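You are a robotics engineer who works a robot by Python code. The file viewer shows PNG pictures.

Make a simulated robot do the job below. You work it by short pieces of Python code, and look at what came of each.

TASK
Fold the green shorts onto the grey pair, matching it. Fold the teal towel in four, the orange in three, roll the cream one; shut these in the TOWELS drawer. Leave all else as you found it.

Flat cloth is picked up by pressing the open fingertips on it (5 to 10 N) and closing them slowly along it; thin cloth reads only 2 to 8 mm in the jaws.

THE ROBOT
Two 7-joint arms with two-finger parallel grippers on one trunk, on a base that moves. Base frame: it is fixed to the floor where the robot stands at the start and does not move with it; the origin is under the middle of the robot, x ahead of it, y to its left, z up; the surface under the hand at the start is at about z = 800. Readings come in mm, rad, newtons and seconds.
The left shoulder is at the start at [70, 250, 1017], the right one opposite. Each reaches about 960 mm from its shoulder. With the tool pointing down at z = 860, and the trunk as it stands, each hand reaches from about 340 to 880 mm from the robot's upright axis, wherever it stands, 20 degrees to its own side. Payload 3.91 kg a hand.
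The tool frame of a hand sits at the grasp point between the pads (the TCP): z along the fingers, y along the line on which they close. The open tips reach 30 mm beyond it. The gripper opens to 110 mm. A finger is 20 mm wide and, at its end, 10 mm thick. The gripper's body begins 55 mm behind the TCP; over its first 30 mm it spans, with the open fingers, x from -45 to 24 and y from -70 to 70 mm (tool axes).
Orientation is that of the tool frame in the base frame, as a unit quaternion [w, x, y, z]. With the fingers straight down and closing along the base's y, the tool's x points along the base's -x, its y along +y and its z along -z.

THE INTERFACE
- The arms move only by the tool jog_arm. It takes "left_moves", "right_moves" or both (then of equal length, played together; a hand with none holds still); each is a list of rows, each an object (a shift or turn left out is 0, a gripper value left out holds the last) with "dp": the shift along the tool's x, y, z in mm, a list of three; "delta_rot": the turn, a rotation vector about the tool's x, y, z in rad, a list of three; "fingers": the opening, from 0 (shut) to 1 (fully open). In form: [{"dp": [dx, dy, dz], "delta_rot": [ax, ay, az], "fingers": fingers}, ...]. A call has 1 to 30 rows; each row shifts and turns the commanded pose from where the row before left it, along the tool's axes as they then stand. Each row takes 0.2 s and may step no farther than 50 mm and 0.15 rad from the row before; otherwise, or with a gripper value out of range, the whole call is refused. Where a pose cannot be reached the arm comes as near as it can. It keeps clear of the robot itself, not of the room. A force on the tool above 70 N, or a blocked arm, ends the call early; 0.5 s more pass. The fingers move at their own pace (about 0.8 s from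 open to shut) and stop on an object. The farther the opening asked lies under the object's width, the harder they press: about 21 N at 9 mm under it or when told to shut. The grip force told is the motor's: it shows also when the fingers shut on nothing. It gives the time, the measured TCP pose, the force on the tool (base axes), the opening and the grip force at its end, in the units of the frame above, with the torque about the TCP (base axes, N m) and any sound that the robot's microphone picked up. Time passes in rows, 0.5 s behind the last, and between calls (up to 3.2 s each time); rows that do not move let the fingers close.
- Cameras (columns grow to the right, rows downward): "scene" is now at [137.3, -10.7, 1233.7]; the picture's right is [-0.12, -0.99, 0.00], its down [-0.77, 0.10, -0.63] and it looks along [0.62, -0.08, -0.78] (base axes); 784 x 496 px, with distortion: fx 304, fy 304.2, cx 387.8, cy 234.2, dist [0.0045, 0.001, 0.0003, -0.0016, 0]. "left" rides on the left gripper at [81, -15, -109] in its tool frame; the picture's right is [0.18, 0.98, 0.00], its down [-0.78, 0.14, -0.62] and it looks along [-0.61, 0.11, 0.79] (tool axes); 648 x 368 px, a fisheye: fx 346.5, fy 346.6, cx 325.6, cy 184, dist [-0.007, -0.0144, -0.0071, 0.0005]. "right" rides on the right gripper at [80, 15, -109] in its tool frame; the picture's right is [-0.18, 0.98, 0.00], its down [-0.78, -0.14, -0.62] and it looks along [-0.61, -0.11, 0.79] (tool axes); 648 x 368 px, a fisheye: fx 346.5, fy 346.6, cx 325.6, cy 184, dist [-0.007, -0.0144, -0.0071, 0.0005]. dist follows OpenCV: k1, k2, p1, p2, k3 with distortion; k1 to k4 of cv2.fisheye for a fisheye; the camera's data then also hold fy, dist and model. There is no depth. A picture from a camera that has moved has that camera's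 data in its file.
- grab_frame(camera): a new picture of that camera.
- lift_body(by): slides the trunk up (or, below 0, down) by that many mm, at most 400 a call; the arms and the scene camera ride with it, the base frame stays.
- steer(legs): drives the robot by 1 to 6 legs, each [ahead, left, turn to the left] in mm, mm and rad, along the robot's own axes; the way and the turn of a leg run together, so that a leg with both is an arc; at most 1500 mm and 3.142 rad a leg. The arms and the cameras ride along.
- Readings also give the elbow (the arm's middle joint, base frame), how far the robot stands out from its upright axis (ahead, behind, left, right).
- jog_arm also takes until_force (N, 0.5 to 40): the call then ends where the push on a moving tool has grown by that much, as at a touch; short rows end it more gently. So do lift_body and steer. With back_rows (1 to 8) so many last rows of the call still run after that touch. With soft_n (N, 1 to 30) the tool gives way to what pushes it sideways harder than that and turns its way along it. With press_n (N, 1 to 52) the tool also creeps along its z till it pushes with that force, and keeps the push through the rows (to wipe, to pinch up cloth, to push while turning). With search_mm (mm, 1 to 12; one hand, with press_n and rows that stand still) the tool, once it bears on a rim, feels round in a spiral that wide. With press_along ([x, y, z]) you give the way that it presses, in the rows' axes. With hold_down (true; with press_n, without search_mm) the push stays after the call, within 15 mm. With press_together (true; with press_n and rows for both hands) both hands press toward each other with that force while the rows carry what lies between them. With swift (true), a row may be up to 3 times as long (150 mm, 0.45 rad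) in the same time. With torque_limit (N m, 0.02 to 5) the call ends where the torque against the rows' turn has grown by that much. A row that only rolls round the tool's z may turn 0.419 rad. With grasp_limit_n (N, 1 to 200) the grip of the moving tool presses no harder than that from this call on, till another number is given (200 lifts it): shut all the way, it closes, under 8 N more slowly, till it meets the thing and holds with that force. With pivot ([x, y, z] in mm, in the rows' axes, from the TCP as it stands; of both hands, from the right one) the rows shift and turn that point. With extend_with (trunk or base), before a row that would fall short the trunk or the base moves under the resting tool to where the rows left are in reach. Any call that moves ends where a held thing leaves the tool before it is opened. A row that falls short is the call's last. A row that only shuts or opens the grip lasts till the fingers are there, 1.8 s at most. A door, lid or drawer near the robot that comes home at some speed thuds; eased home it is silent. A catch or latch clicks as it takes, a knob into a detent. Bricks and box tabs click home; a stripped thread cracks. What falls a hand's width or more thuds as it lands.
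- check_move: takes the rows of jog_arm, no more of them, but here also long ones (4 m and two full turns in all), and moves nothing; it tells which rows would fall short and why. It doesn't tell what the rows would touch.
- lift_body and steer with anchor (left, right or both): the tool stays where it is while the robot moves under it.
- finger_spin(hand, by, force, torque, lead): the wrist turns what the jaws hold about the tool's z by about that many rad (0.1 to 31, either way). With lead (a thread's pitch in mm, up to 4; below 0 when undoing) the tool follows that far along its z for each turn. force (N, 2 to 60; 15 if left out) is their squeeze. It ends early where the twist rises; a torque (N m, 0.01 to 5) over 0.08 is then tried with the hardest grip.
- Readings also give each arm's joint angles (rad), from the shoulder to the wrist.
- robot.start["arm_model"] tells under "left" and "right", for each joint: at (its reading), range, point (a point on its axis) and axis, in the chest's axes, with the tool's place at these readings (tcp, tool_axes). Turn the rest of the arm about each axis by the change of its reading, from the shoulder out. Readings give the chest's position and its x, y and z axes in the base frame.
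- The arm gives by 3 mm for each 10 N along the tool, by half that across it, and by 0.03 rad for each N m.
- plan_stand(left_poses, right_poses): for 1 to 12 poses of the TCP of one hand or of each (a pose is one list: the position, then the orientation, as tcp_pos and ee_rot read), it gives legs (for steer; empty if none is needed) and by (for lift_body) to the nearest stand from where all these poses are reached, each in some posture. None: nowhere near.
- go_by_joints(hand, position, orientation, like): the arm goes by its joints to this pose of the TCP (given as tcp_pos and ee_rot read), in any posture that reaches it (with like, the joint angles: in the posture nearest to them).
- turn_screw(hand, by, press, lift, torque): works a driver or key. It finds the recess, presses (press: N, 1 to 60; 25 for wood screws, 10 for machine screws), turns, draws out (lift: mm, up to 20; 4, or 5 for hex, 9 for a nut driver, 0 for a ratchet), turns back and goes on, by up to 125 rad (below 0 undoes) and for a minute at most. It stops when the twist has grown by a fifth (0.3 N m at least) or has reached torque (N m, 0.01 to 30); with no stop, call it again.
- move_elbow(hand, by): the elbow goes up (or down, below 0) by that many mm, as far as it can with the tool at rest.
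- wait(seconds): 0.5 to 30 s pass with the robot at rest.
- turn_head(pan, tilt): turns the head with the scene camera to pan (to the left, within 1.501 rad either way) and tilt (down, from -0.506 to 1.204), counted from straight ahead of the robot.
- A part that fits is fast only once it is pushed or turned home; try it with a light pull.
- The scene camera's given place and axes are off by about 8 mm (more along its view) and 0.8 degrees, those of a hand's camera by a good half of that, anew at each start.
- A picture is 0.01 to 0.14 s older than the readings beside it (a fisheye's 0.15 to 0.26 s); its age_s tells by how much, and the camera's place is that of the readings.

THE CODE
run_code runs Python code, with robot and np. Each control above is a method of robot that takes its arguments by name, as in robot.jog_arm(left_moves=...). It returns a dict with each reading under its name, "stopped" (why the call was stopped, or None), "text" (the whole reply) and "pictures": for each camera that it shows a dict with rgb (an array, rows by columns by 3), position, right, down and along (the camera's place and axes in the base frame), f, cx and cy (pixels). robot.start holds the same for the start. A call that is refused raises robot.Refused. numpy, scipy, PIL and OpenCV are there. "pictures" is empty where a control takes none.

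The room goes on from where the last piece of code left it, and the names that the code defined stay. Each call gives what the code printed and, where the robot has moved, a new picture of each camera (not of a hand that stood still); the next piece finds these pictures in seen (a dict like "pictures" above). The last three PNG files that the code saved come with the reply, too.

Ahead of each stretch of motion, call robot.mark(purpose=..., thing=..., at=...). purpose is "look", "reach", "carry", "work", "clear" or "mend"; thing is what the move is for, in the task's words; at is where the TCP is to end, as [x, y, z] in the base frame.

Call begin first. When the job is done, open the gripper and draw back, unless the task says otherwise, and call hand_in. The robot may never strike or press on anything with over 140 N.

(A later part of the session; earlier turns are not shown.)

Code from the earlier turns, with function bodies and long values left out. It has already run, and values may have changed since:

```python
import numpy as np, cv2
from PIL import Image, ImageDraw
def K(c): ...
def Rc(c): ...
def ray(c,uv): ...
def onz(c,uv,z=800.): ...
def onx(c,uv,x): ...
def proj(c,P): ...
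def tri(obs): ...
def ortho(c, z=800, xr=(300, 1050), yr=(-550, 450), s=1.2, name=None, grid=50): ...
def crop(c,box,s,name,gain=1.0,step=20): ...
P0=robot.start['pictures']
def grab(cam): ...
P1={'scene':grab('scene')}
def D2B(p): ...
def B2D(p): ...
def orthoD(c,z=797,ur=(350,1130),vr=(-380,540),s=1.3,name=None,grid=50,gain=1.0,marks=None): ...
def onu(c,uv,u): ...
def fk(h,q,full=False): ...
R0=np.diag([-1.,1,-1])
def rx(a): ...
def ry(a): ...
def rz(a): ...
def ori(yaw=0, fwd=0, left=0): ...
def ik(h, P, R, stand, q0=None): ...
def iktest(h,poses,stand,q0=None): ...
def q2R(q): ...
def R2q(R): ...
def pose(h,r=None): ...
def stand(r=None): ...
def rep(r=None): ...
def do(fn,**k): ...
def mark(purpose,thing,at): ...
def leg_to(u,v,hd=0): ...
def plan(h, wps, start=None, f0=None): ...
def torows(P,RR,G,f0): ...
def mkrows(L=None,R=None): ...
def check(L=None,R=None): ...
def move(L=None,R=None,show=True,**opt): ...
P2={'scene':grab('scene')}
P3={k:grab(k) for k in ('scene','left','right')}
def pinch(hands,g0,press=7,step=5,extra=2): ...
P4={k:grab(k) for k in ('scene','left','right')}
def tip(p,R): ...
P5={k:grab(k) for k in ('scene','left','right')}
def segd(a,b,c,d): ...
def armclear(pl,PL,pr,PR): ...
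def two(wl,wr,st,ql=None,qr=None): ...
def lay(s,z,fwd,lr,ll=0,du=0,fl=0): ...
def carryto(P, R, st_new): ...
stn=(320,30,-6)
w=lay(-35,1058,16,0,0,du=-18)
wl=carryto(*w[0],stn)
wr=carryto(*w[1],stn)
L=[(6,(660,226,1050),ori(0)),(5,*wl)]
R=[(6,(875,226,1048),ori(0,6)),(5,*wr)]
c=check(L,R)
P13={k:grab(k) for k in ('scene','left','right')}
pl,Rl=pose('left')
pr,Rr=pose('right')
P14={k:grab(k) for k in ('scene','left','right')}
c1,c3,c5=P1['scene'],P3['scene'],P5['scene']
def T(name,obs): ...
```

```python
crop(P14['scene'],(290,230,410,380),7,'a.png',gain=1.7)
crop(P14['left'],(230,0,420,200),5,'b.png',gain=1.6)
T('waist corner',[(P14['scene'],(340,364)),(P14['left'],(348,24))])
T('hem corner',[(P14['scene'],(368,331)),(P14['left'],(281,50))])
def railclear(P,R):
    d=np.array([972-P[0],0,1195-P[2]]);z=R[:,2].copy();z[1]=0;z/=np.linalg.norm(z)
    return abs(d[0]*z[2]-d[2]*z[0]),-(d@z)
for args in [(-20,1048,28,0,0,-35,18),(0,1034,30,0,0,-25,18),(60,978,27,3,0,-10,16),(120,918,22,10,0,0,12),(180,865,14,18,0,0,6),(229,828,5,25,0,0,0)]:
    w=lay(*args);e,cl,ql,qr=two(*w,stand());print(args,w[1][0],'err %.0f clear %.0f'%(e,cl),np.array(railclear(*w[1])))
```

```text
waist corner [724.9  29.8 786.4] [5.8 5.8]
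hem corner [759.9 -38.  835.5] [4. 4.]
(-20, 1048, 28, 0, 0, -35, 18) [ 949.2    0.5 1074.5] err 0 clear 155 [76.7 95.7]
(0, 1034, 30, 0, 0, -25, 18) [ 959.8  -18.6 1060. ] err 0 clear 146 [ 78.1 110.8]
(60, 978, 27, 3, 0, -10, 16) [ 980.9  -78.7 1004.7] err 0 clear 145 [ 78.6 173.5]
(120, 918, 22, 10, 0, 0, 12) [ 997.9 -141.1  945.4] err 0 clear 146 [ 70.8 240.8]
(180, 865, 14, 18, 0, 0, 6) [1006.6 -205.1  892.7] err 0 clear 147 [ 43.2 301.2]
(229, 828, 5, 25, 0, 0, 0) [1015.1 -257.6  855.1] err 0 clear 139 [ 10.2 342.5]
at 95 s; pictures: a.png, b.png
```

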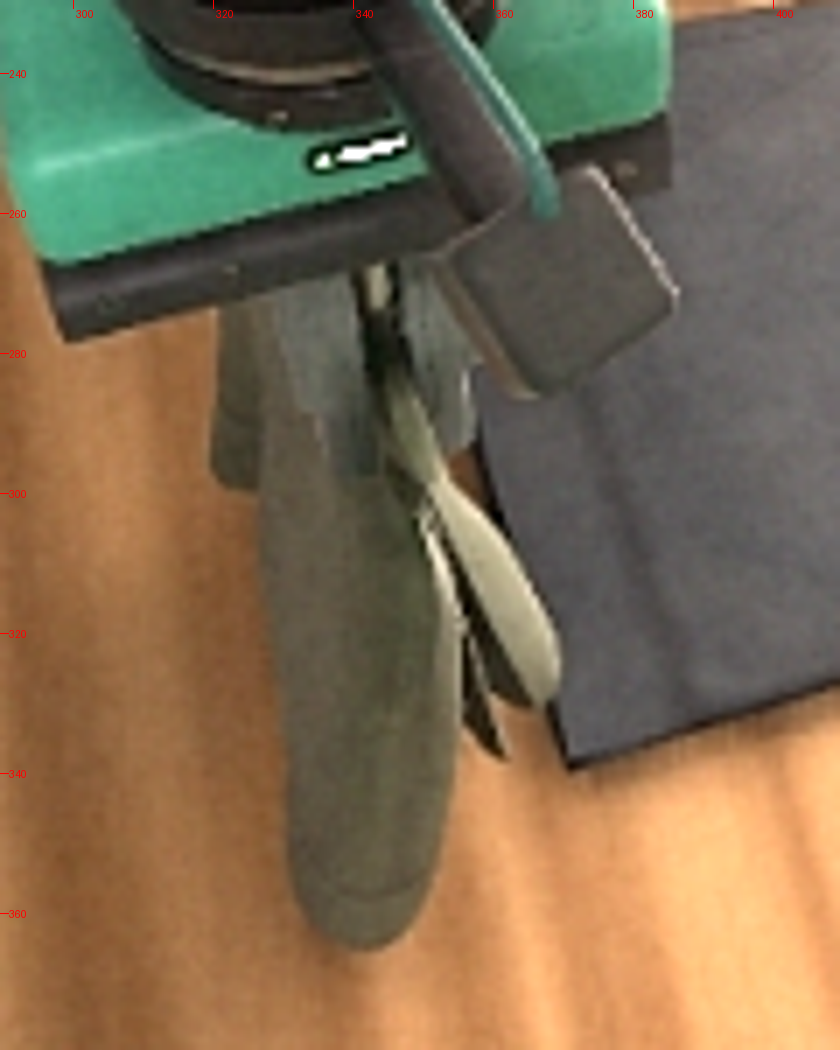

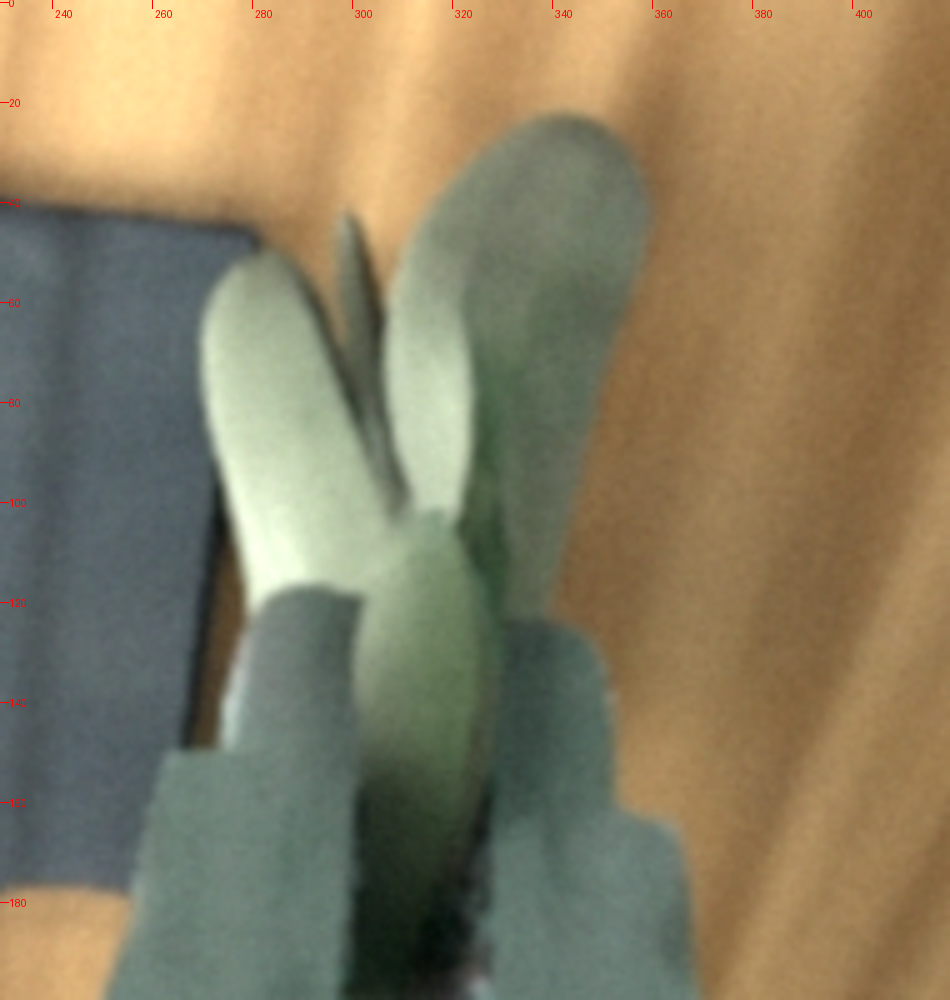

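```python
seq=[(5,lay(-36,1030,29,0,0,-38,17)),(4,lay(0,1005,30,0,0,-25,18)),(4,lay(45,976,28,2,0,-16,17))]
L=[(n,*w[0]) for n,w in seq];R=[(n,*w[1]) for n,w in seq]
for n,w in seq: print(np.array(railclear(*w[1])))
c=check(L,R)
if 'every row' in c['text']:
    mark('carry','green shorts',seq[-1][1][1][0])
    move(L,R)
P15={k:grab(k) for k in ('scene','left','right')}
crop(P15['scene'],(260,190,500,380),5,'a.png',gain=1.7)
```

```text
[ 91.3 108. ]
[ 92.6 136. ]
[ 89.3 170.5]
check(13 rows): every row is in reach
t 98.3 stopped: None stand [ 319.1   30.    -5.8 1213.3]
  left [ 762.3  -80.5 1004.5] z 0.29 0.00 -0.96 y -0.08 1.00 -0.02 F [ 1.6  0.2 -1.7] gap 8.1 gf 19.0 q 1.56 0.16 -1.63 1.99 1.25 -1.63 2.02 elb [ 816.  272. 1208.]
  right [ 972.4  -64.  1002.6] z 0.47 0.03 -0.88 y -0.07 1.00 -0.00 F [-1.9 -0.3  0. ] gap 10.9 gf 19.9 q 1.54 0.40 -1.63 1.70 1.07 -1.30 1.20 elb [ 722. -405. 1199.]
  >> left joints allow a turn about the tool's z of: [5.061, -1.047]
  >> right joints allow a turn about the tool's z of: [2.269, -4.363]
at 99 s; pictures: scene, right, left, a.png
```

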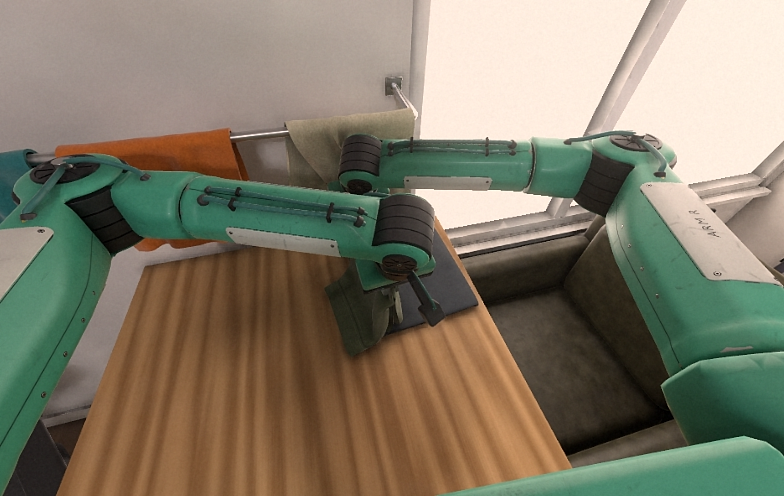

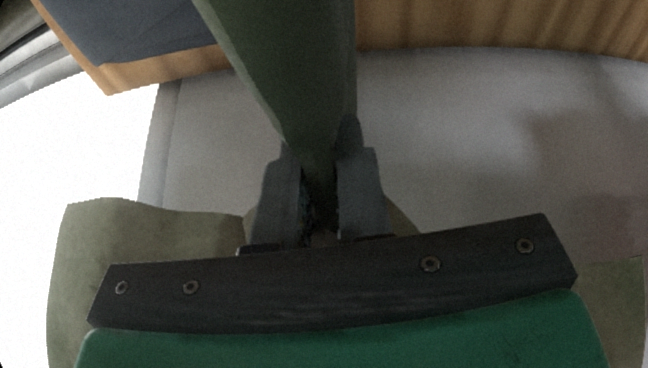

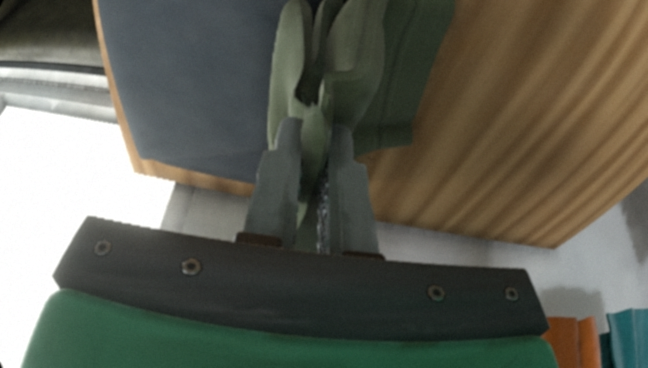

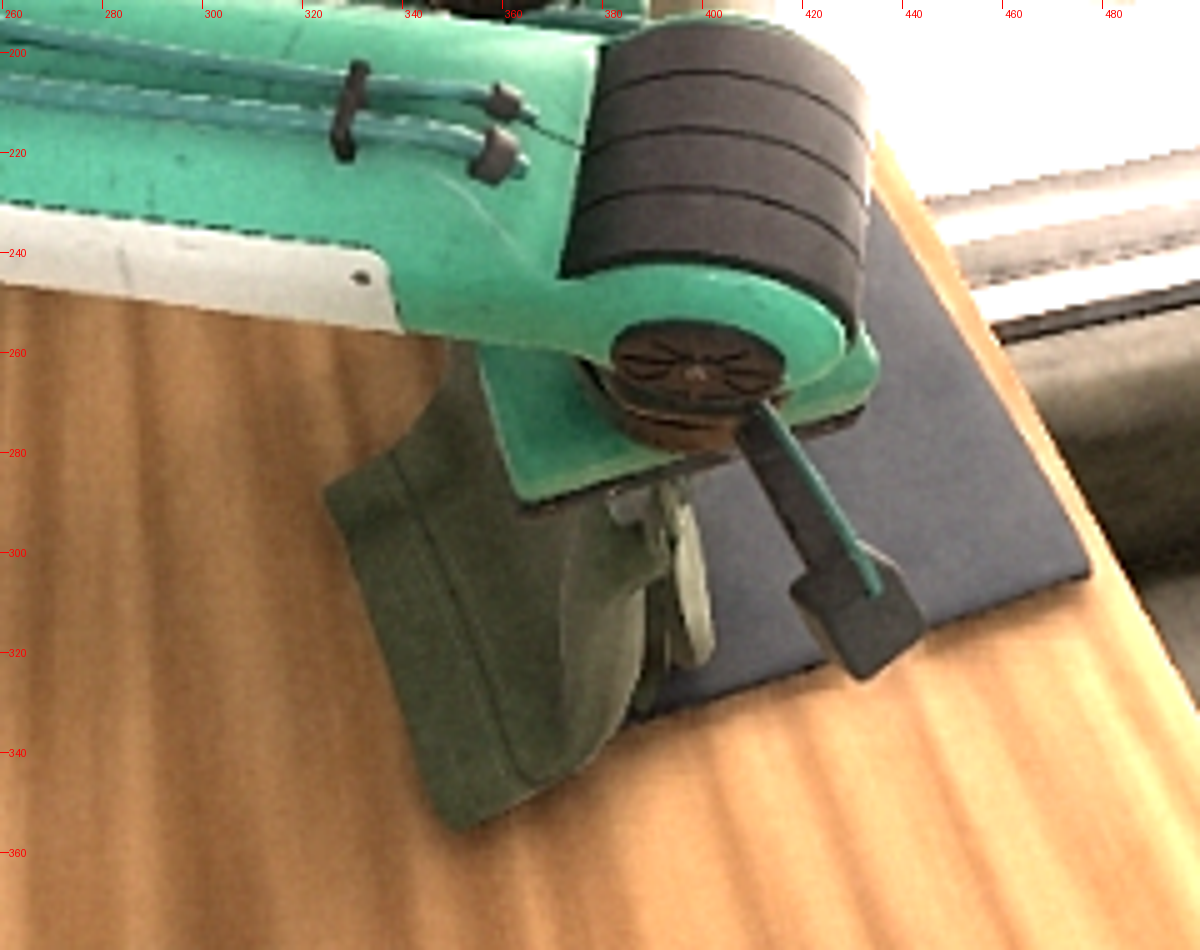

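```python
seq=[(4,lay(95,942,26,7,0,-6,15)),(5,lay(155,893,20,15,0,2,10)),(6,lay(212,842,8,24,0,4,2))]
L=[(n,*w[0]) for n,w in seq];R=[(n,*w[1]) for n,w in seq]
for n,w in seq: print(np.array(railclear(*w[1])))
c=check(L,R)
if 'every row' in c['text']:
    mark('carry','green shorts',seq[-1][1][1][0])
    move(L,R)
P16={k:grab(k) for k in ('scene','left','right')}
GREY=[(754,-36),(775,-305),(1043,-292),(1056,-105),(941,-32)]
orthoD(P16['scene'],z=815,name='a.png',gain=1.8,ur=(650,1120),vr=(-380,100),s=2.2,marks=GREY)
```

```text
[ 85.4 210.1]
[ 67.3 268.3]
[  5.9 328.8]
check(15 rows): every row is in reach
t 102.7 stopped: None stand [ 319.1   30.    -5.8 1212.5]
  left [ 801.8 -245.6  872.9] z 0.04 0.00 -1.00 y -0.08 1.00 -0.00 F [ 1.8  1.  -0.1] gap 8.1 gf 18.8 q 1.32 -0.22 -1.67 1.23 1.31 -1.45 1.67 elb [ 775.  124. 1114.]
  right [1016.4 -239.9  869.1] z 0.14 0.41 -0.90 y -0.08 0.91 0.40 F [-1.3  0.2  0.1] gap 10.6 gf 20.2 q 1.25 0.63 -1.47 1.24 1.67 -1.08 0.36 elb [ 658. -478. 1109.]
  >> left joints allow a turn about the tool's z of: [4.538, -1.396]
  >> right joints allow a turn about the tool's z of: [2.618, -3.316]
at 104 s; pictures: scene, right, left, a.png
```

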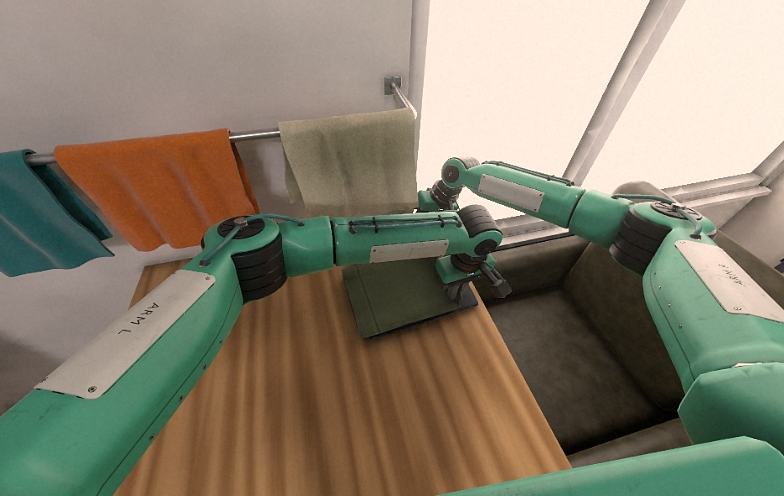

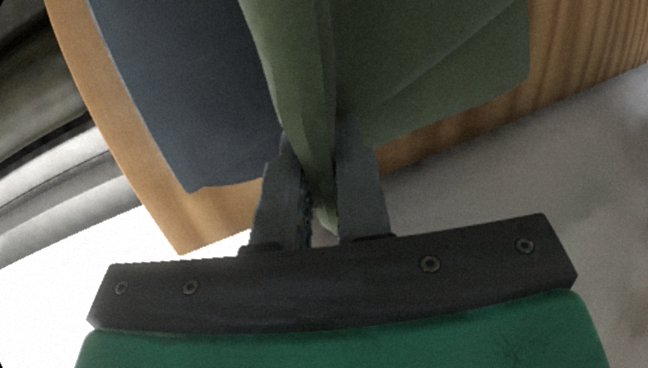

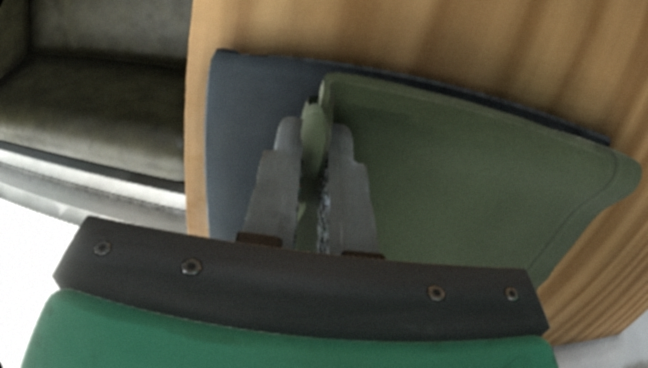

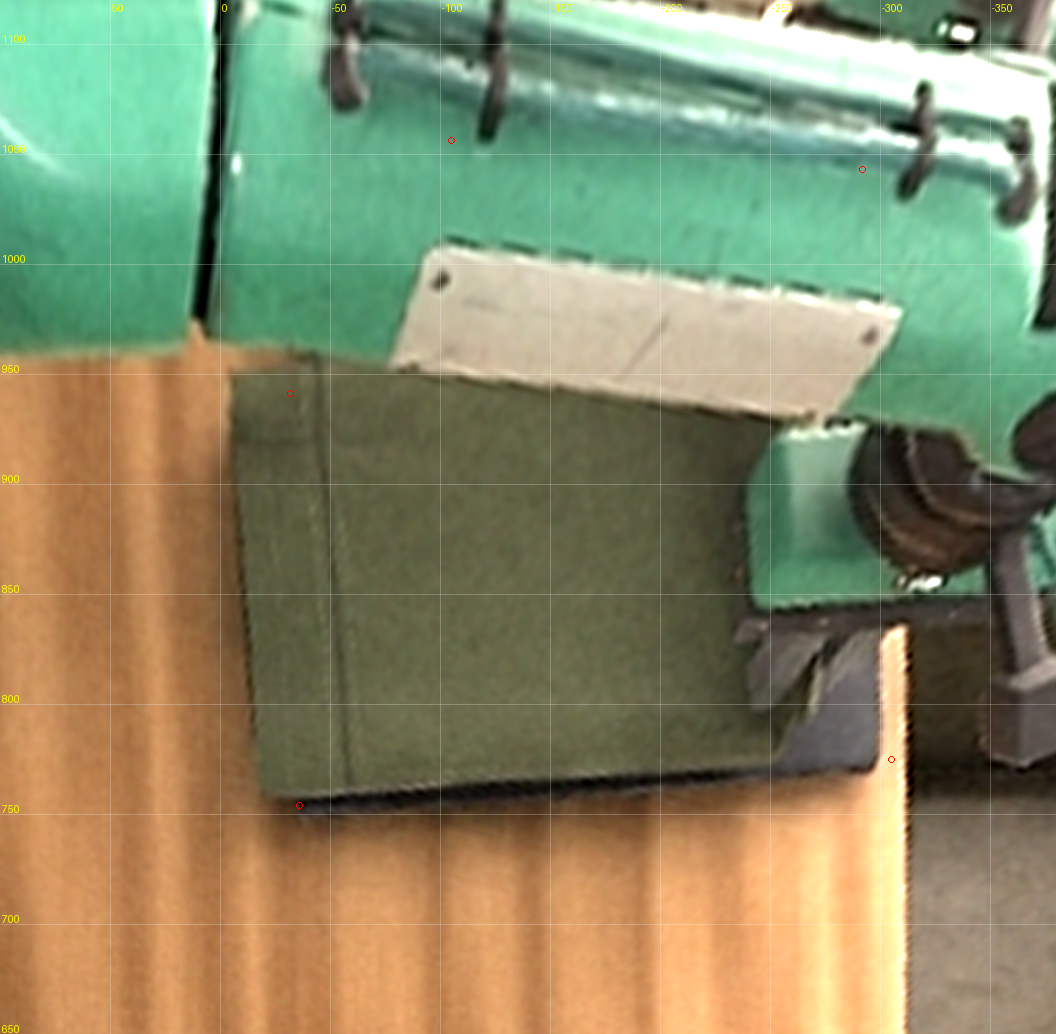

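```python
w1=lay(232,832,5,32,8,-2,0)
L=[(5,*w1[0])];R=[(5,*w1[1])]
Rl=w1[0][1];pl=w1[0][0]
w2=lay(236,830,3,42,8,-2,0)
L+=[(3,pl+[0,-6,2],Rl,40),(4,pl+[-8,-16,70],Rl,40),(6,pl+[-70,90,120],ori(0),40)]
R+=[(3,),(4,*w2[1]),(3,w2[1][0]+[0,-4,3],None,34),(3,w2[1][0]+[-2,-45,35],None,34)]
c=check(L,R)
if 'every row' in c['text']:
    mark('carry','green shorts',w1[1][0])
    move(L,R)
    mark('clear','green shorts',(880,-330,980))
    L=[(10,(640,60,1000),ori(0),40)];R=[(3,pose('right')[0]+[-10,-15,40]),(7,(850,-370,1000),ori(0,5,15),40)]
    c=check(L,R)
    if 'every row' in c['text']: move(L,R)
P17={k:grab(k) for k in ('scene','left','right')}
orthoD(P17['scene'],z=818,name='a.png',gain=1.8,ur=(650,1120),vr=(-380,100),s=2.2,marks=GREY)
```

```text
check(18 rows): every row is in reach
t 109.1 stopped: None stand [ 319.1   30.    -5.8 1212.7]
  left [ 729.9 -177.6  981.5] z 0.00 0.00 -1.00 y -0.00 1.00 0.00 F [-0.   0.1  0. ] gap 40.6 gf 0.0 q 1.43 -0.06 -1.54 1.68 1.43 -1.62 1.84 elb [ 803.  187. 1158.]
  right [1013.7 -316.2  886.8] z 0.05 0.67 -0.74 y -0.07 0.74 0.66 F [0.3 0.6 0.4] gap 33.6 gf 0.0 q 1.17 0.68 -1.28 1.00 2.03 -1.28 -0.03 elb [ 637. -493. 1091.]
  >> left joints allow a turn about the tool's z of: [4.712, -1.222]
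  >> right joints allow a turn about the tool's z of: [3.142, -2.967]
check(10 rows): every row is in reach
t 111.6 stopped: None stand [ 319.1   30.    -5.8 1212.8]
  left [640.8  60.8 999.8] z 0.00 0.00 -1.00 y -0.00 1.00 0.00 F [ 0.3 -0.  -0.1] gap 40.6 gf 0.1 q 1.42 0.48 -1.52 2.44 1.47 -1.66 2.06 elb [ 791.  398. 1159.]
  right [ 850.  -369.5 1001. ] z 0.09 0.25 -0.96 y 0.00 0.97 0.25 F [ 0.1 -0.1 -0.1] gap 39.5 gf 0.1 q 1.40 1.14 -1.42 1.83 1.67 -1.36 0.57 elb [ 508. -600. 1184.]
  >> left joints allow a turn about the tool's z of: [5.061, -0.873]
  >> right joints allow a turn about the tool's z of: [2.443, -3.491]
at 112 s; pictures: scene, right, left, a.png
```

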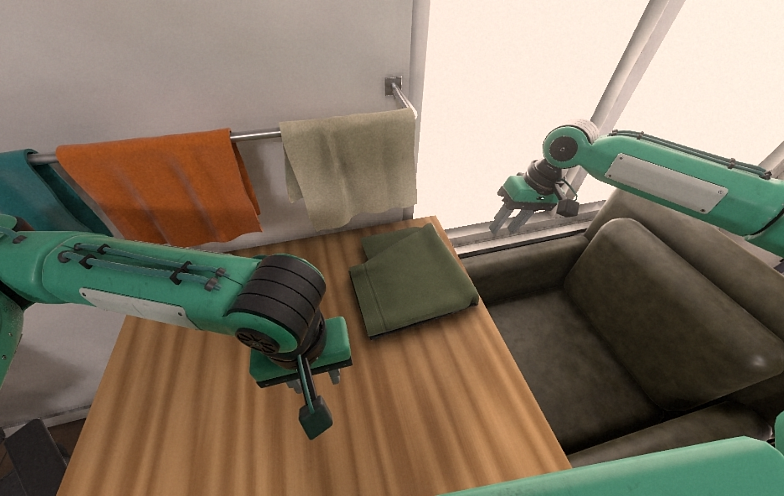

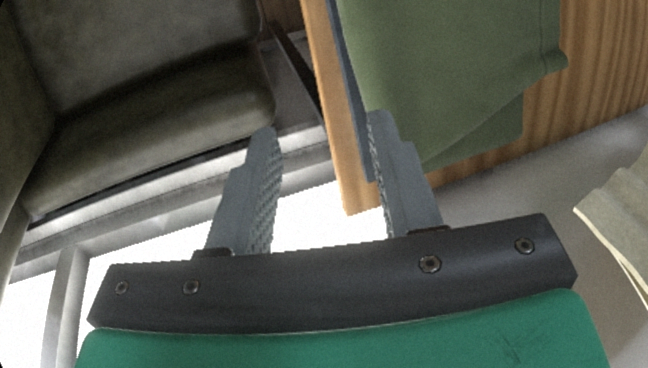

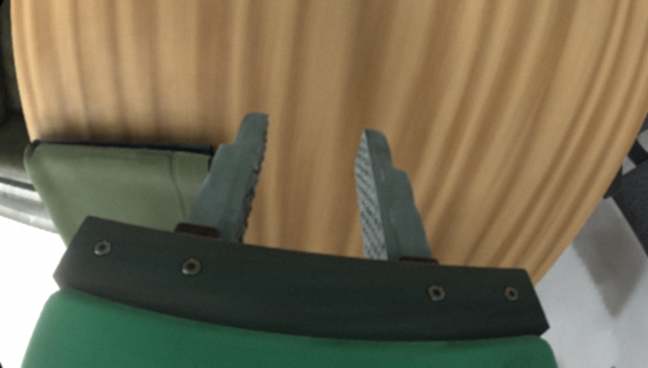

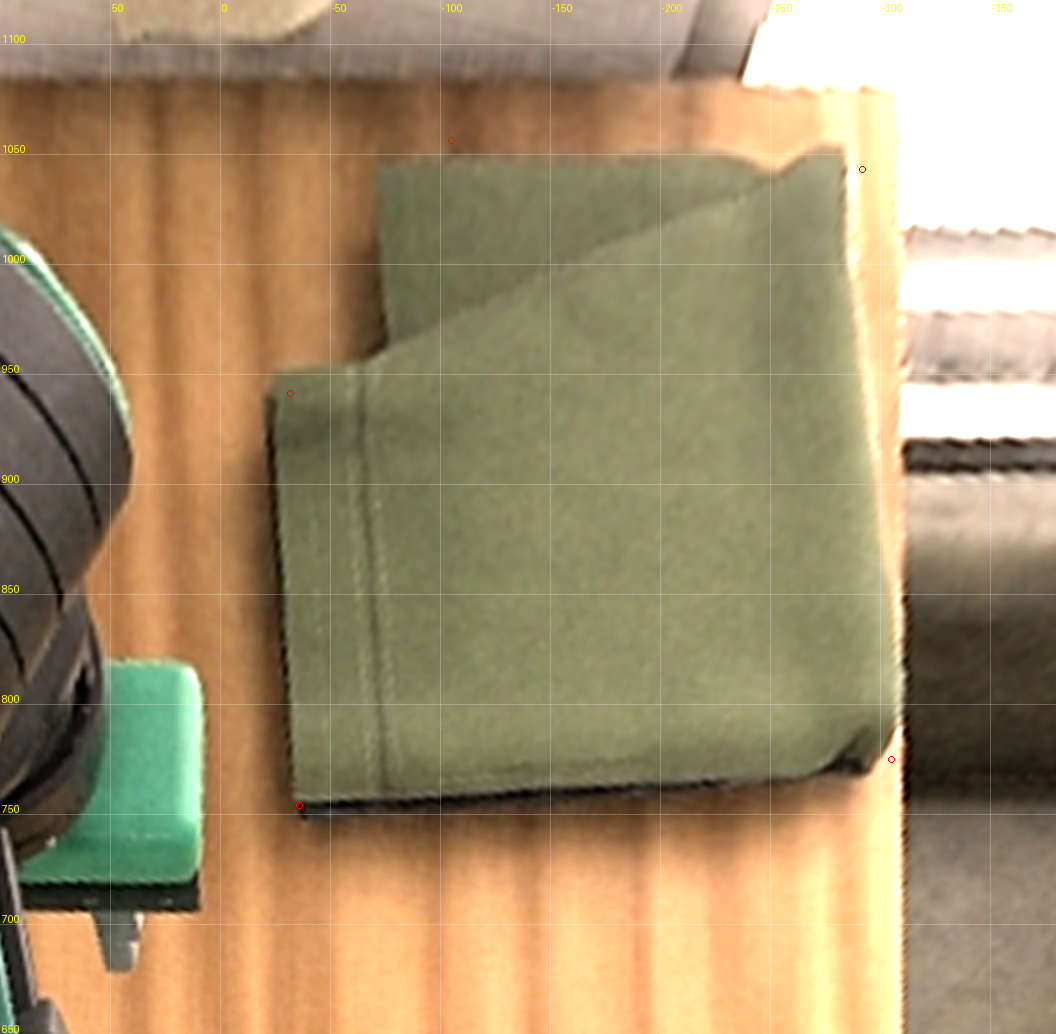

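```python
crop(P0['scene'],(220,240,560,330),4.4,'a.png',gain=1.2)
crop(P2['scene'],(280,350,580,430),5,'b.png',gain=1.4)
ims=[orthoD(c,z=0,ur=(-900,1200),vr=(-1200,1500),s=0.25) for c in (P2['scene'],P3['right'],P4['left'],P4['right'],P5['left'],P5['right'])]
I=Image.fromarray(np.vstack([np.hstack(ims[0:2]),np.hstack(ims[2:4]),np.hstack(ims[4:6])]));d=ImageDraw.Draw(I)
H,W=ims[0].shape[:2]
for i in range(3):
    for j in range(2):
        for u in range(-800,1200,400):
            for v in range(-1200,1500,400):
                x,y=j*W+(1500-v)*.25,i*H+(1200-u)*.25;d.ellipse([x-1,y-1,x+1,y+1],fill='yellow');d.text((x+2,y),'%d,%d'%(u/100,v/100),fill='yellow')
I.save('c.png')
```

```text
at 112 s; pictures: a.png, b.png, c.png
```

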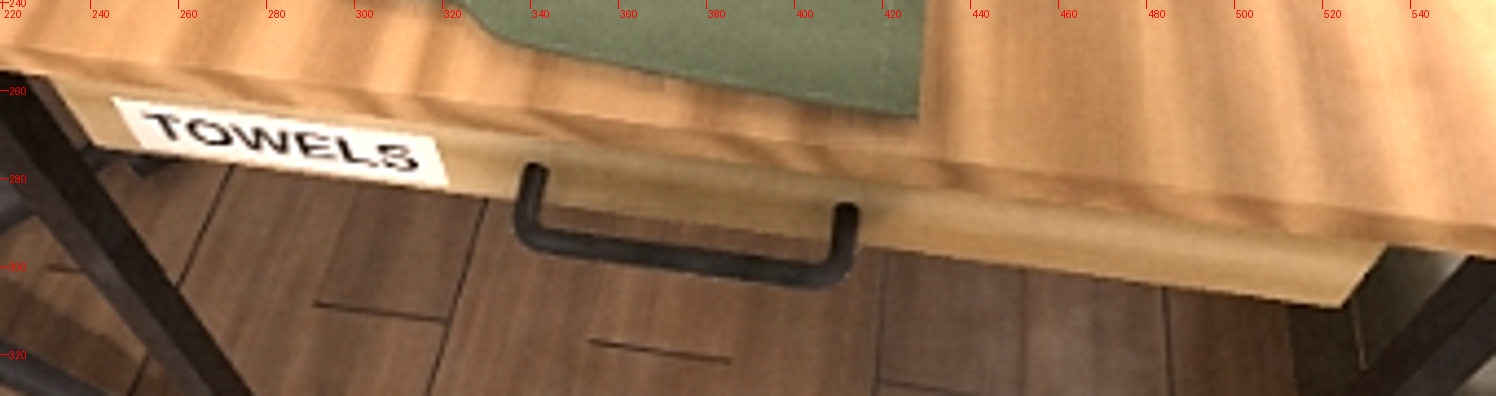

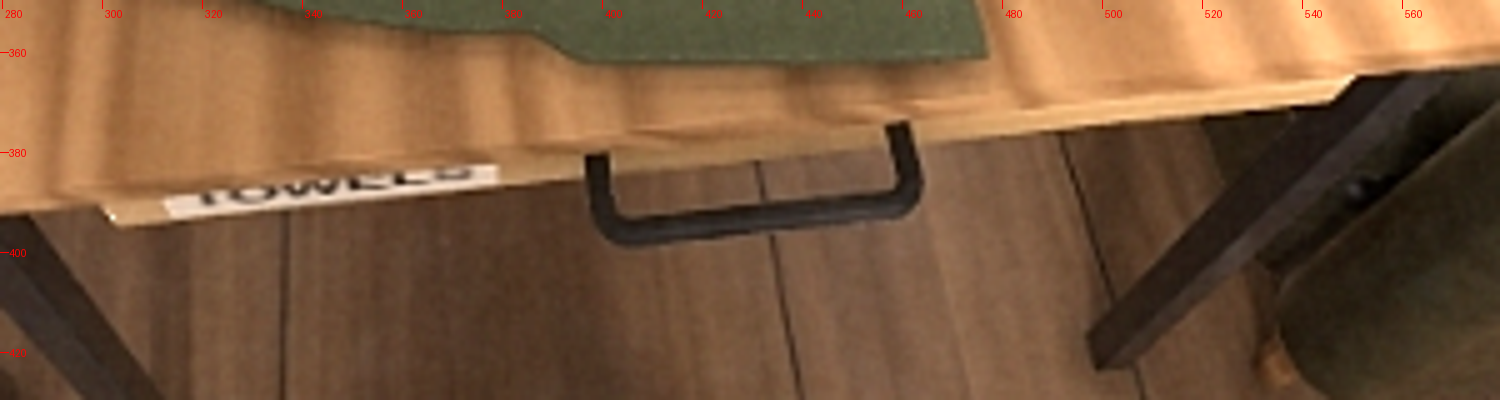

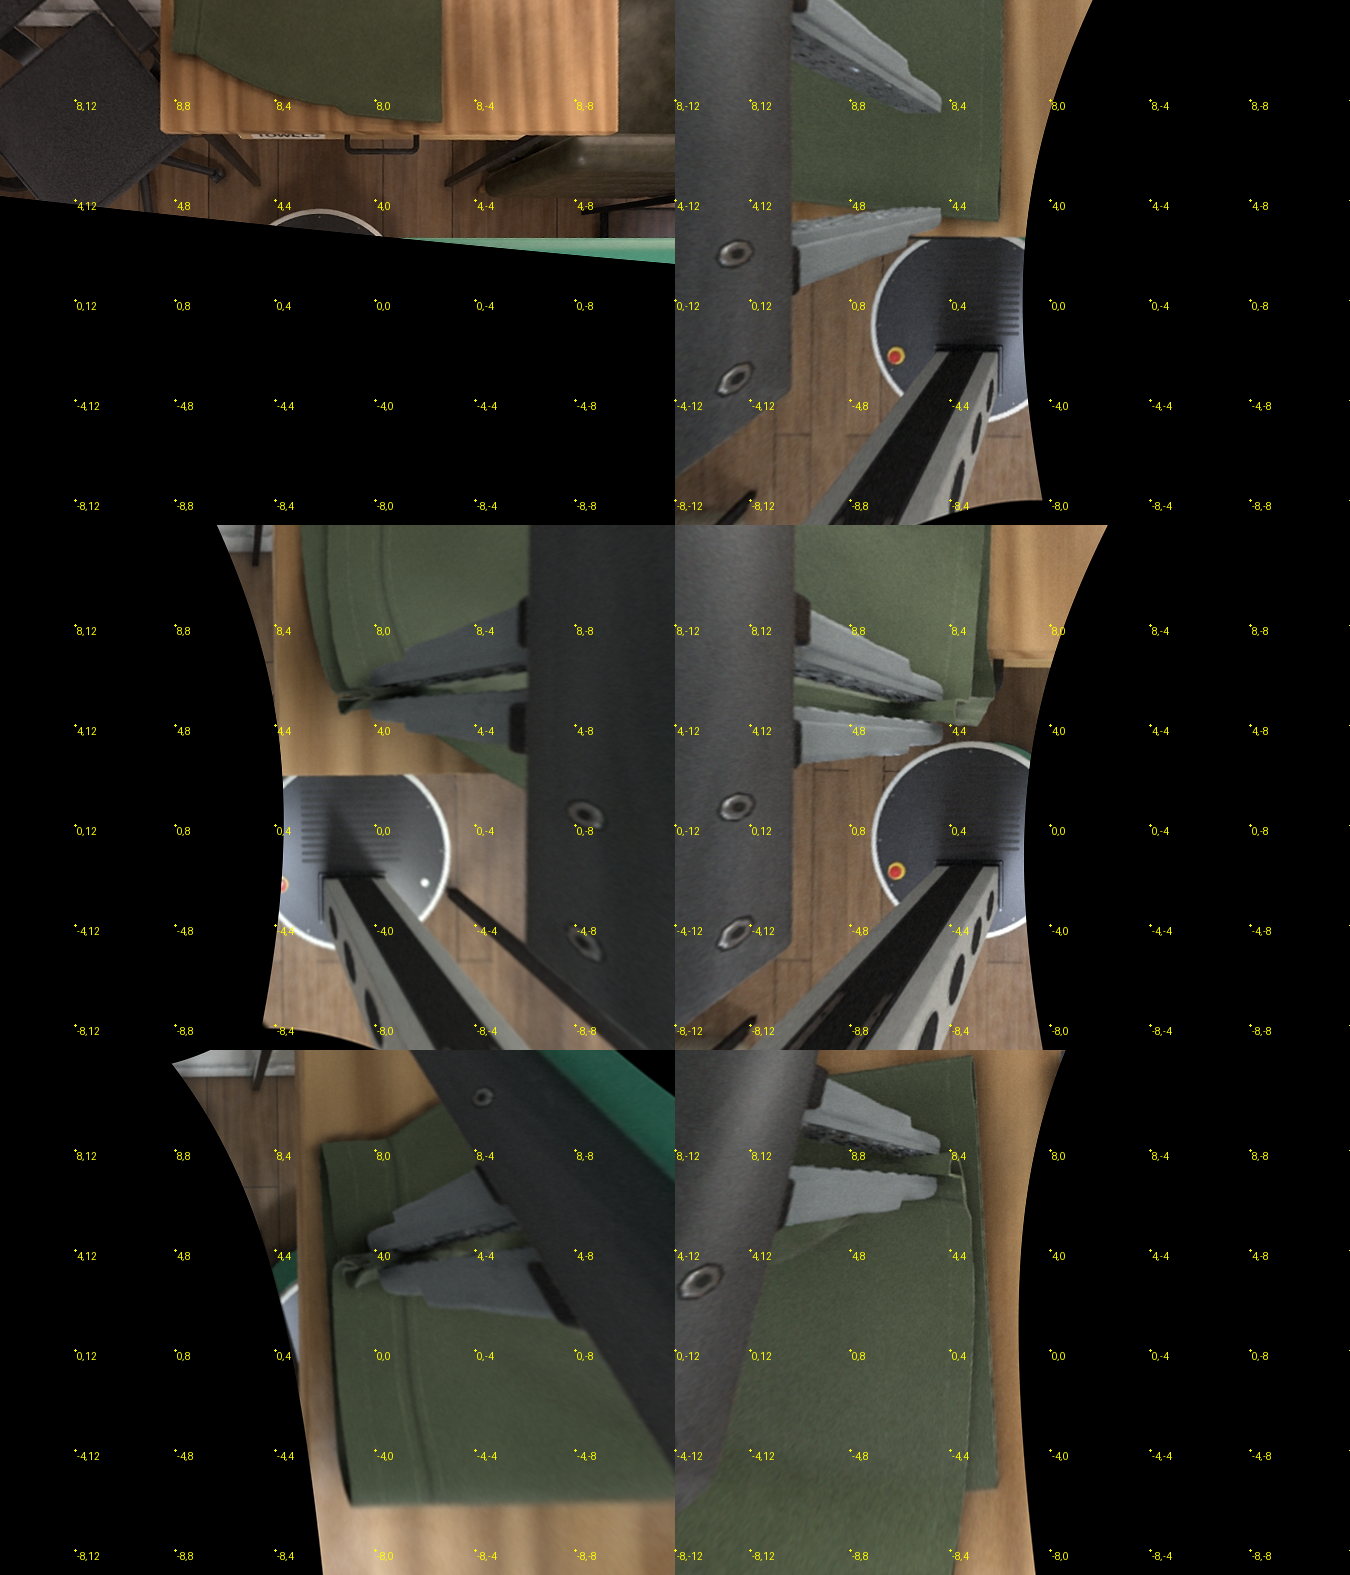

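```python
c0,c2=P0['scene'],P2['scene']
T('handle L',[(c0,(339.5,292.5)),(c2,(401.5,395.5))])
T('handle R',[(c0,(409.5,302)),(c2,(461.5,389))])
T('root L',[(c0,(341.3,278.3)),(c2,(398.5,380))])
T('drawer bl',[(c0,(240,272.3)),(c2,(303,394))])
T('drawer br',[(c0,(524,309)),(c2,(545.5,369.5))])
crop(P1['scene'],(0,220,260,496),4,'a.png',gain=1.6)
crop(P2['scene'],(0,170,300,496),3.5,'b.png',gain=1.9)
crop(P5['scene'],(0,220,260,496),4,'c.png',gain=1.9)
```

```text
handle L [400.8 157.5 707. ] [0.7 0.7]
handle R [400.3  21.7 706.8] [0.2 0.2]
root L [432.6 160.8 707.7] [0.4 0.4]
drawer bl [431.3 380.7 684.5] [1.3 1.3]
drawer br [ 432.3 -203.   676. ] [0.6 0.6]
at 112 s; pictures: a.png, b.png, c.png
```

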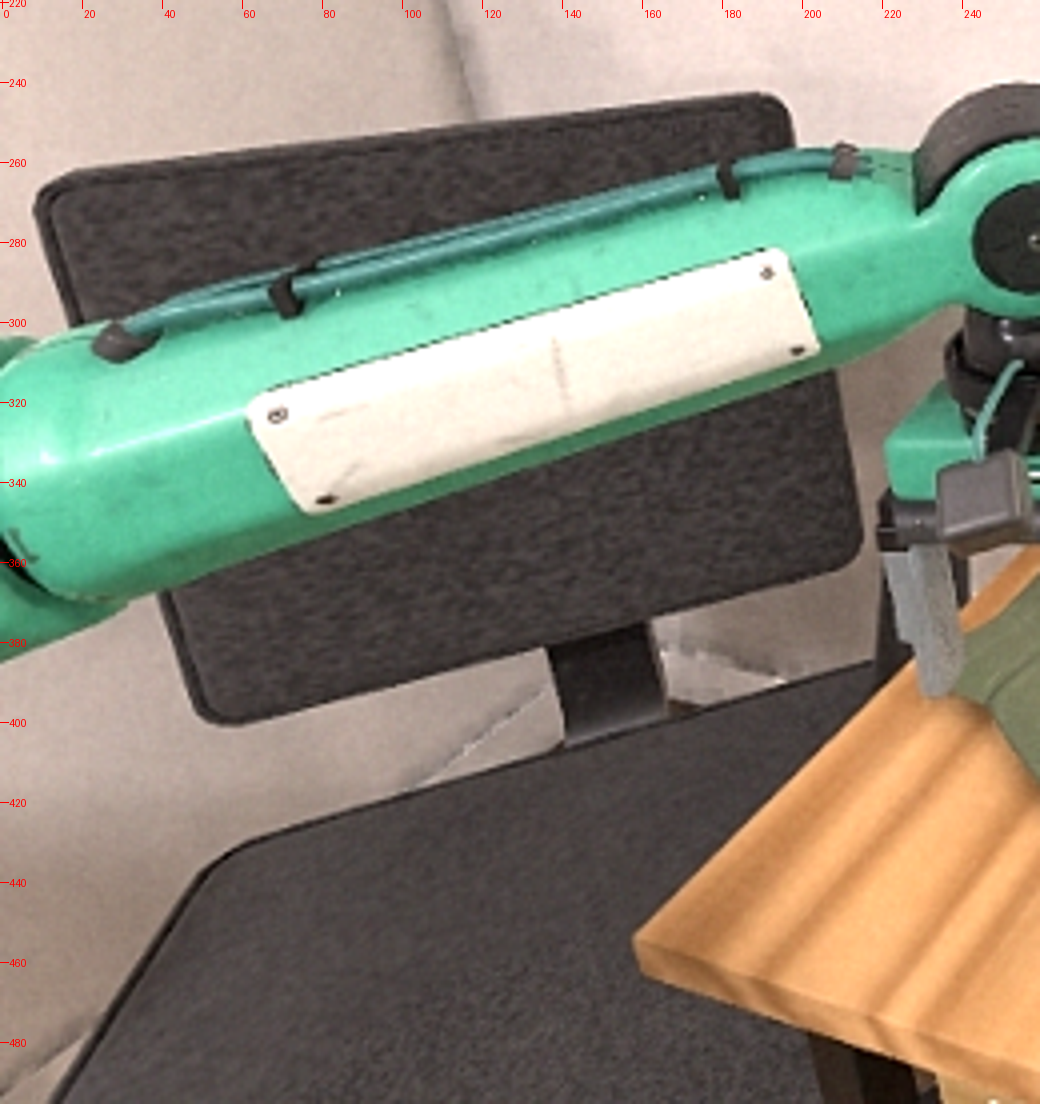

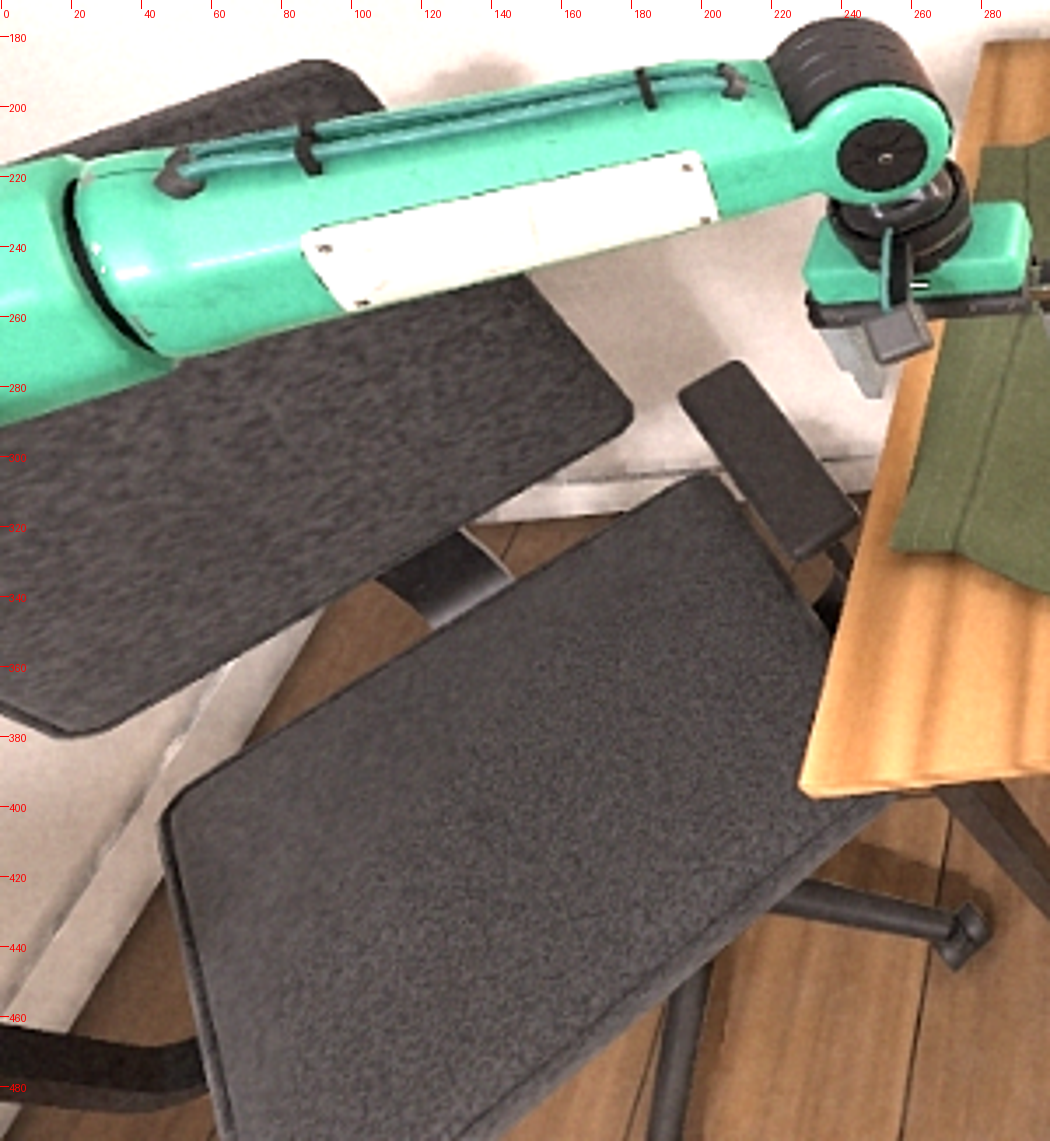

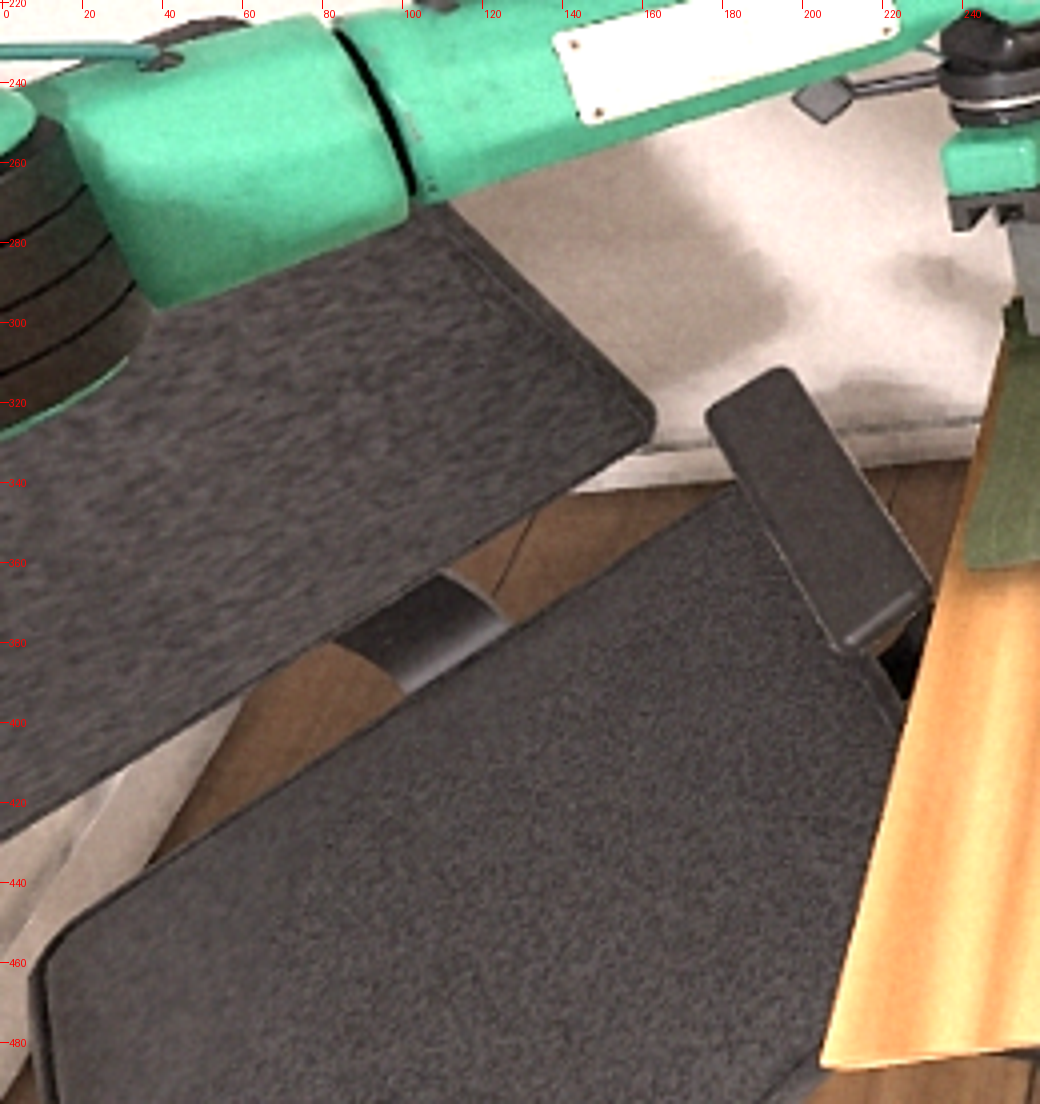

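```python
T('chair top R',[(P1['scene'],(193,244.5)),(c2,(93,188))])
T('chair back bl',[(P1['scene'],(54,399)),(c2,(20,379))])
T('chair back br',[(P1['scene'],(214,358)),(c2,(180,289)),(P5['scene'],(163,326))])
T('seat rear l',[(P1['scene'],(52,436)),(c2,(47,401)),(P5['scene'],(9,461))])
T('armrest',[(c2,(228,329)),(P5['scene'],(211,381))])
print('seat front l',B2D(onz(P0['scene'],[(40,360)],470)),B2D(onz(P0['scene'],[(40,360)],520)))
print('chair top L',B2D(onz(P1['scene'],[(10,268)],1010)))
def oriH(pitch,cam,yaw=0):
    # fingers ahead, pitched up by pitch (down below 0), closing in the upright plane; camera to the left (+1) or right (-1)
    return rz(yaw)@ry(-(90+pitch))@rz(-90*cam)@R0
for st in [(60,420,0,1216),(100,400,0,1216),(100,400,0,1316)]:
  print(st)
  for p in (35,):
    iktest('left',[((945,612,1000),oriH(p,1)),((850,612,1100),oriH(0,1)),((700,612,1260),oriH(-30,1)),((600,450,1260),oriH(-45,1)),((480,400,850),oriH(-45,1))],st)
    iktest('right',[((945,425,1000),oriH(p,-1)),((850,425,1100),oriH(0,-1)),((700,425,1260),oriH(-30,-1)),((600,260,1260),oriH(-45,-1)),((480,210,850),oriH(-45,-1))],st)
```

```text
chair top R [887.4 888.4 964. ] [1.4 1.4]
chair back bl [ 599.5 1192.5  545.9] [2. 2.]
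chair back br [850.5 855.2 561.3] [2.2 1.6 0.8]
seat rear l [ 562.  1169.2  456. ] [0.8 1.7 1.2]
armrest [634.8 613.7 647.3] [2.1 2.1]
seat front l [[246.8 882.4 470. ]] [[239.5 826.3 520. ]]
chair top L [[ 551.8 1029.2 1010. ]]
(60, 420, 0, 1216)
left [ 945.  612. 1000.] err 0 0.00 q 1.38 0.11 -2.54 0.70 -0.50 -1.39 1.28 elbow [ 520.  706. 1127.]
left [ 850.  612. 1100.] err 0 0.00 q 1.98 0.39 -2.54 1.68 -0.06 -1.12 0.89 elbow [ 480.  814. 1353.]
left [ 700.  612. 1260.] err 0 0.00 q 2.40 0.71 -2.19 2.06 1.00 -1.02 -0.00 elbow [ 351.  922. 1441.]
left [ 600.  450. 1260.] err 0 0.00 q 2.43 0.36 -1.97 2.03 1.47 -1.21 0.11 elbow [ 385.  795. 1501.]
left [480. 400. 850.] err 0 0.00 q 1.59 -0.08 -2.32 2.10 0.60 -1.53 0.94 elbow [ 529.  627. 1212.]
right [ 945.  425. 1000.] err 3 0.01 q 1.13 -0.28 -2.01 0.11 -0.92 -1.12 1.15 elbow [ 471.  303. 1049.]
right [ 850.  425. 1100.] err 0 0.00 q 1.39 0.27 -1.63 1.47 -0.20 -1.22 0.13 elbow [ 516.   87. 1147.]
right [ 700.  425. 1260.] err 0 0.00 q 1.65 0.31 -1.29 1.85 0.67 -1.70 -0.23 elbow [ 516.   69. 1254.]
right [ 600.  260. 1260.] err 0 0.00 q 1.63 0.73 -1.09 2.19 1.12 -1.83 -0.30 elbow [ 440.  -79. 1247.]
right [480. 210. 850.] err 0 0.00 q 0.85 0.99 -1.69 2.40 -0.03 -1.40 0.07 elbow [ 307. -151. 1061.]
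(100, 400, 0, 1216)
left [ 945.  612. 1000.] err 0 0.00 q 1.46 0.21 -2.54 0.97 -0.53 -1.52 1.23 elbow [ 560.  728. 1158.]
left [ 850.  612. 1100.] err 0 0.00 q 1.91 0.59 -2.37 1.82 -0.15 -1.17 0.71 elbow [ 497.  863. 1319.]
left [ 700.  612. 1260.] err 0 0.00 q 2.41 0.82 -2.14 2.18 0.99 -1.09 -0.03 elbow [ 367.  935. 1422.]
left [ 600.  450. 1260.] err 0 0.00 q 2.45 0.42 -1.92 2.16 1.48 -1.26 0.16 elbow [ 412.  801. 1500.]
left [480. 400. 850.] err 0 0.00 q 1.55 -0.08 -2.34 2.20 0.57 -1.64 1.00 elbow [ 568.  608. 1196.]
right [ 945.  425. 1000.] err 0 0.00 q 1.32 -0.22 -2.52 0.57 -0.34 -1.41 1.05 elbow [ 543.  251. 1107.]
right [ 850.  425. 1100.] err 0 0.00 q 1.87 0.05 -2.29 1.58 0.20 -1.34 0.69 elbow [ 557.  148. 1323.]
right [ 700.  425. 1260.] err 0 0.00 q 2.20 0.26 -1.85 1.92 1.05 -1.37 0.20 elbow [ 490.   68. 1443.]
right [ 600.  260. 1260.] err 0 0.00 q 2.31 0.75 -1.79 2.28 1.38 -1.40 -0.02 elbow [ 400. -104. 1421.]
right [480. 210. 850.] err 0 0.00 q 1.35 0.74 -2.35 2.46 -0.02 -1.56 0.55 elbow [ 465. -106. 1137.]
(100, 400, 0, 1316)
left [ 945.  612. 1000.] err 0 0.00 q 1.18 0.10 -2.54 0.55 -0.55 -1.46 1.35 elbow [ 535.  681. 1151.]
left [ 850.  612. 1100.] err 0 0.00 q 1.79 0.44 -2.54 1.71 -0.23 -1.27 0.93 elbow [ 531.  815. 1382.]
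left [ 700.  612. 1260.] err 0 0.00 q 2.32 0.76 -2.33 2.25 0.69 -1.06 0.25 elbow [ 399.  920. 1510.]
left [ 600.  450. 1260.] err 0 0.00 q 2.33 0.35 -2.05 2.26 1.23 -1.22 0.40 elbow [ 454.  774. 1573.]
left [480. 400. 850.] err 0 0.00 q 1.35 -0.11 -2.48 1.99 0.42 -1.57 1.03 elbow [ 555.  598. 1218.]
right [ 945.  425. 1000.] err 15 0.07 q 1.00 -0.30 -2.07 0.10 -0.92 -1.19 1.16 elbow [ 483.  289. 1105.]
right [ 850.  425. 1100.] err 0 0.00 q 1.40 0.18 -1.92 1.46 -0.22 -1.35 0.41 elbow [ 561.   99. 1245.]
right [ 700.  425. 1260.] err 0 0.00 q 1.67 0.30 -1.56 1.98 0.63 -1.67 0.06 elbow [ 557.   55. 1355.]
right [ 600.  260. 1260.] err 0 0.00 q 1.69 0.76 -1.43 2.38 1.01 -1.68 -0.01 elbow [ 471. -109. 1358.]
right [480. 210. 850.] err 0 0.00 q 0.93 0.81 -2.09 2.22 -0.23 -1.43 0.39 elbow [ 396. -124. 1136.]
at 112 s; pictures: none, as the robot has not moved
```

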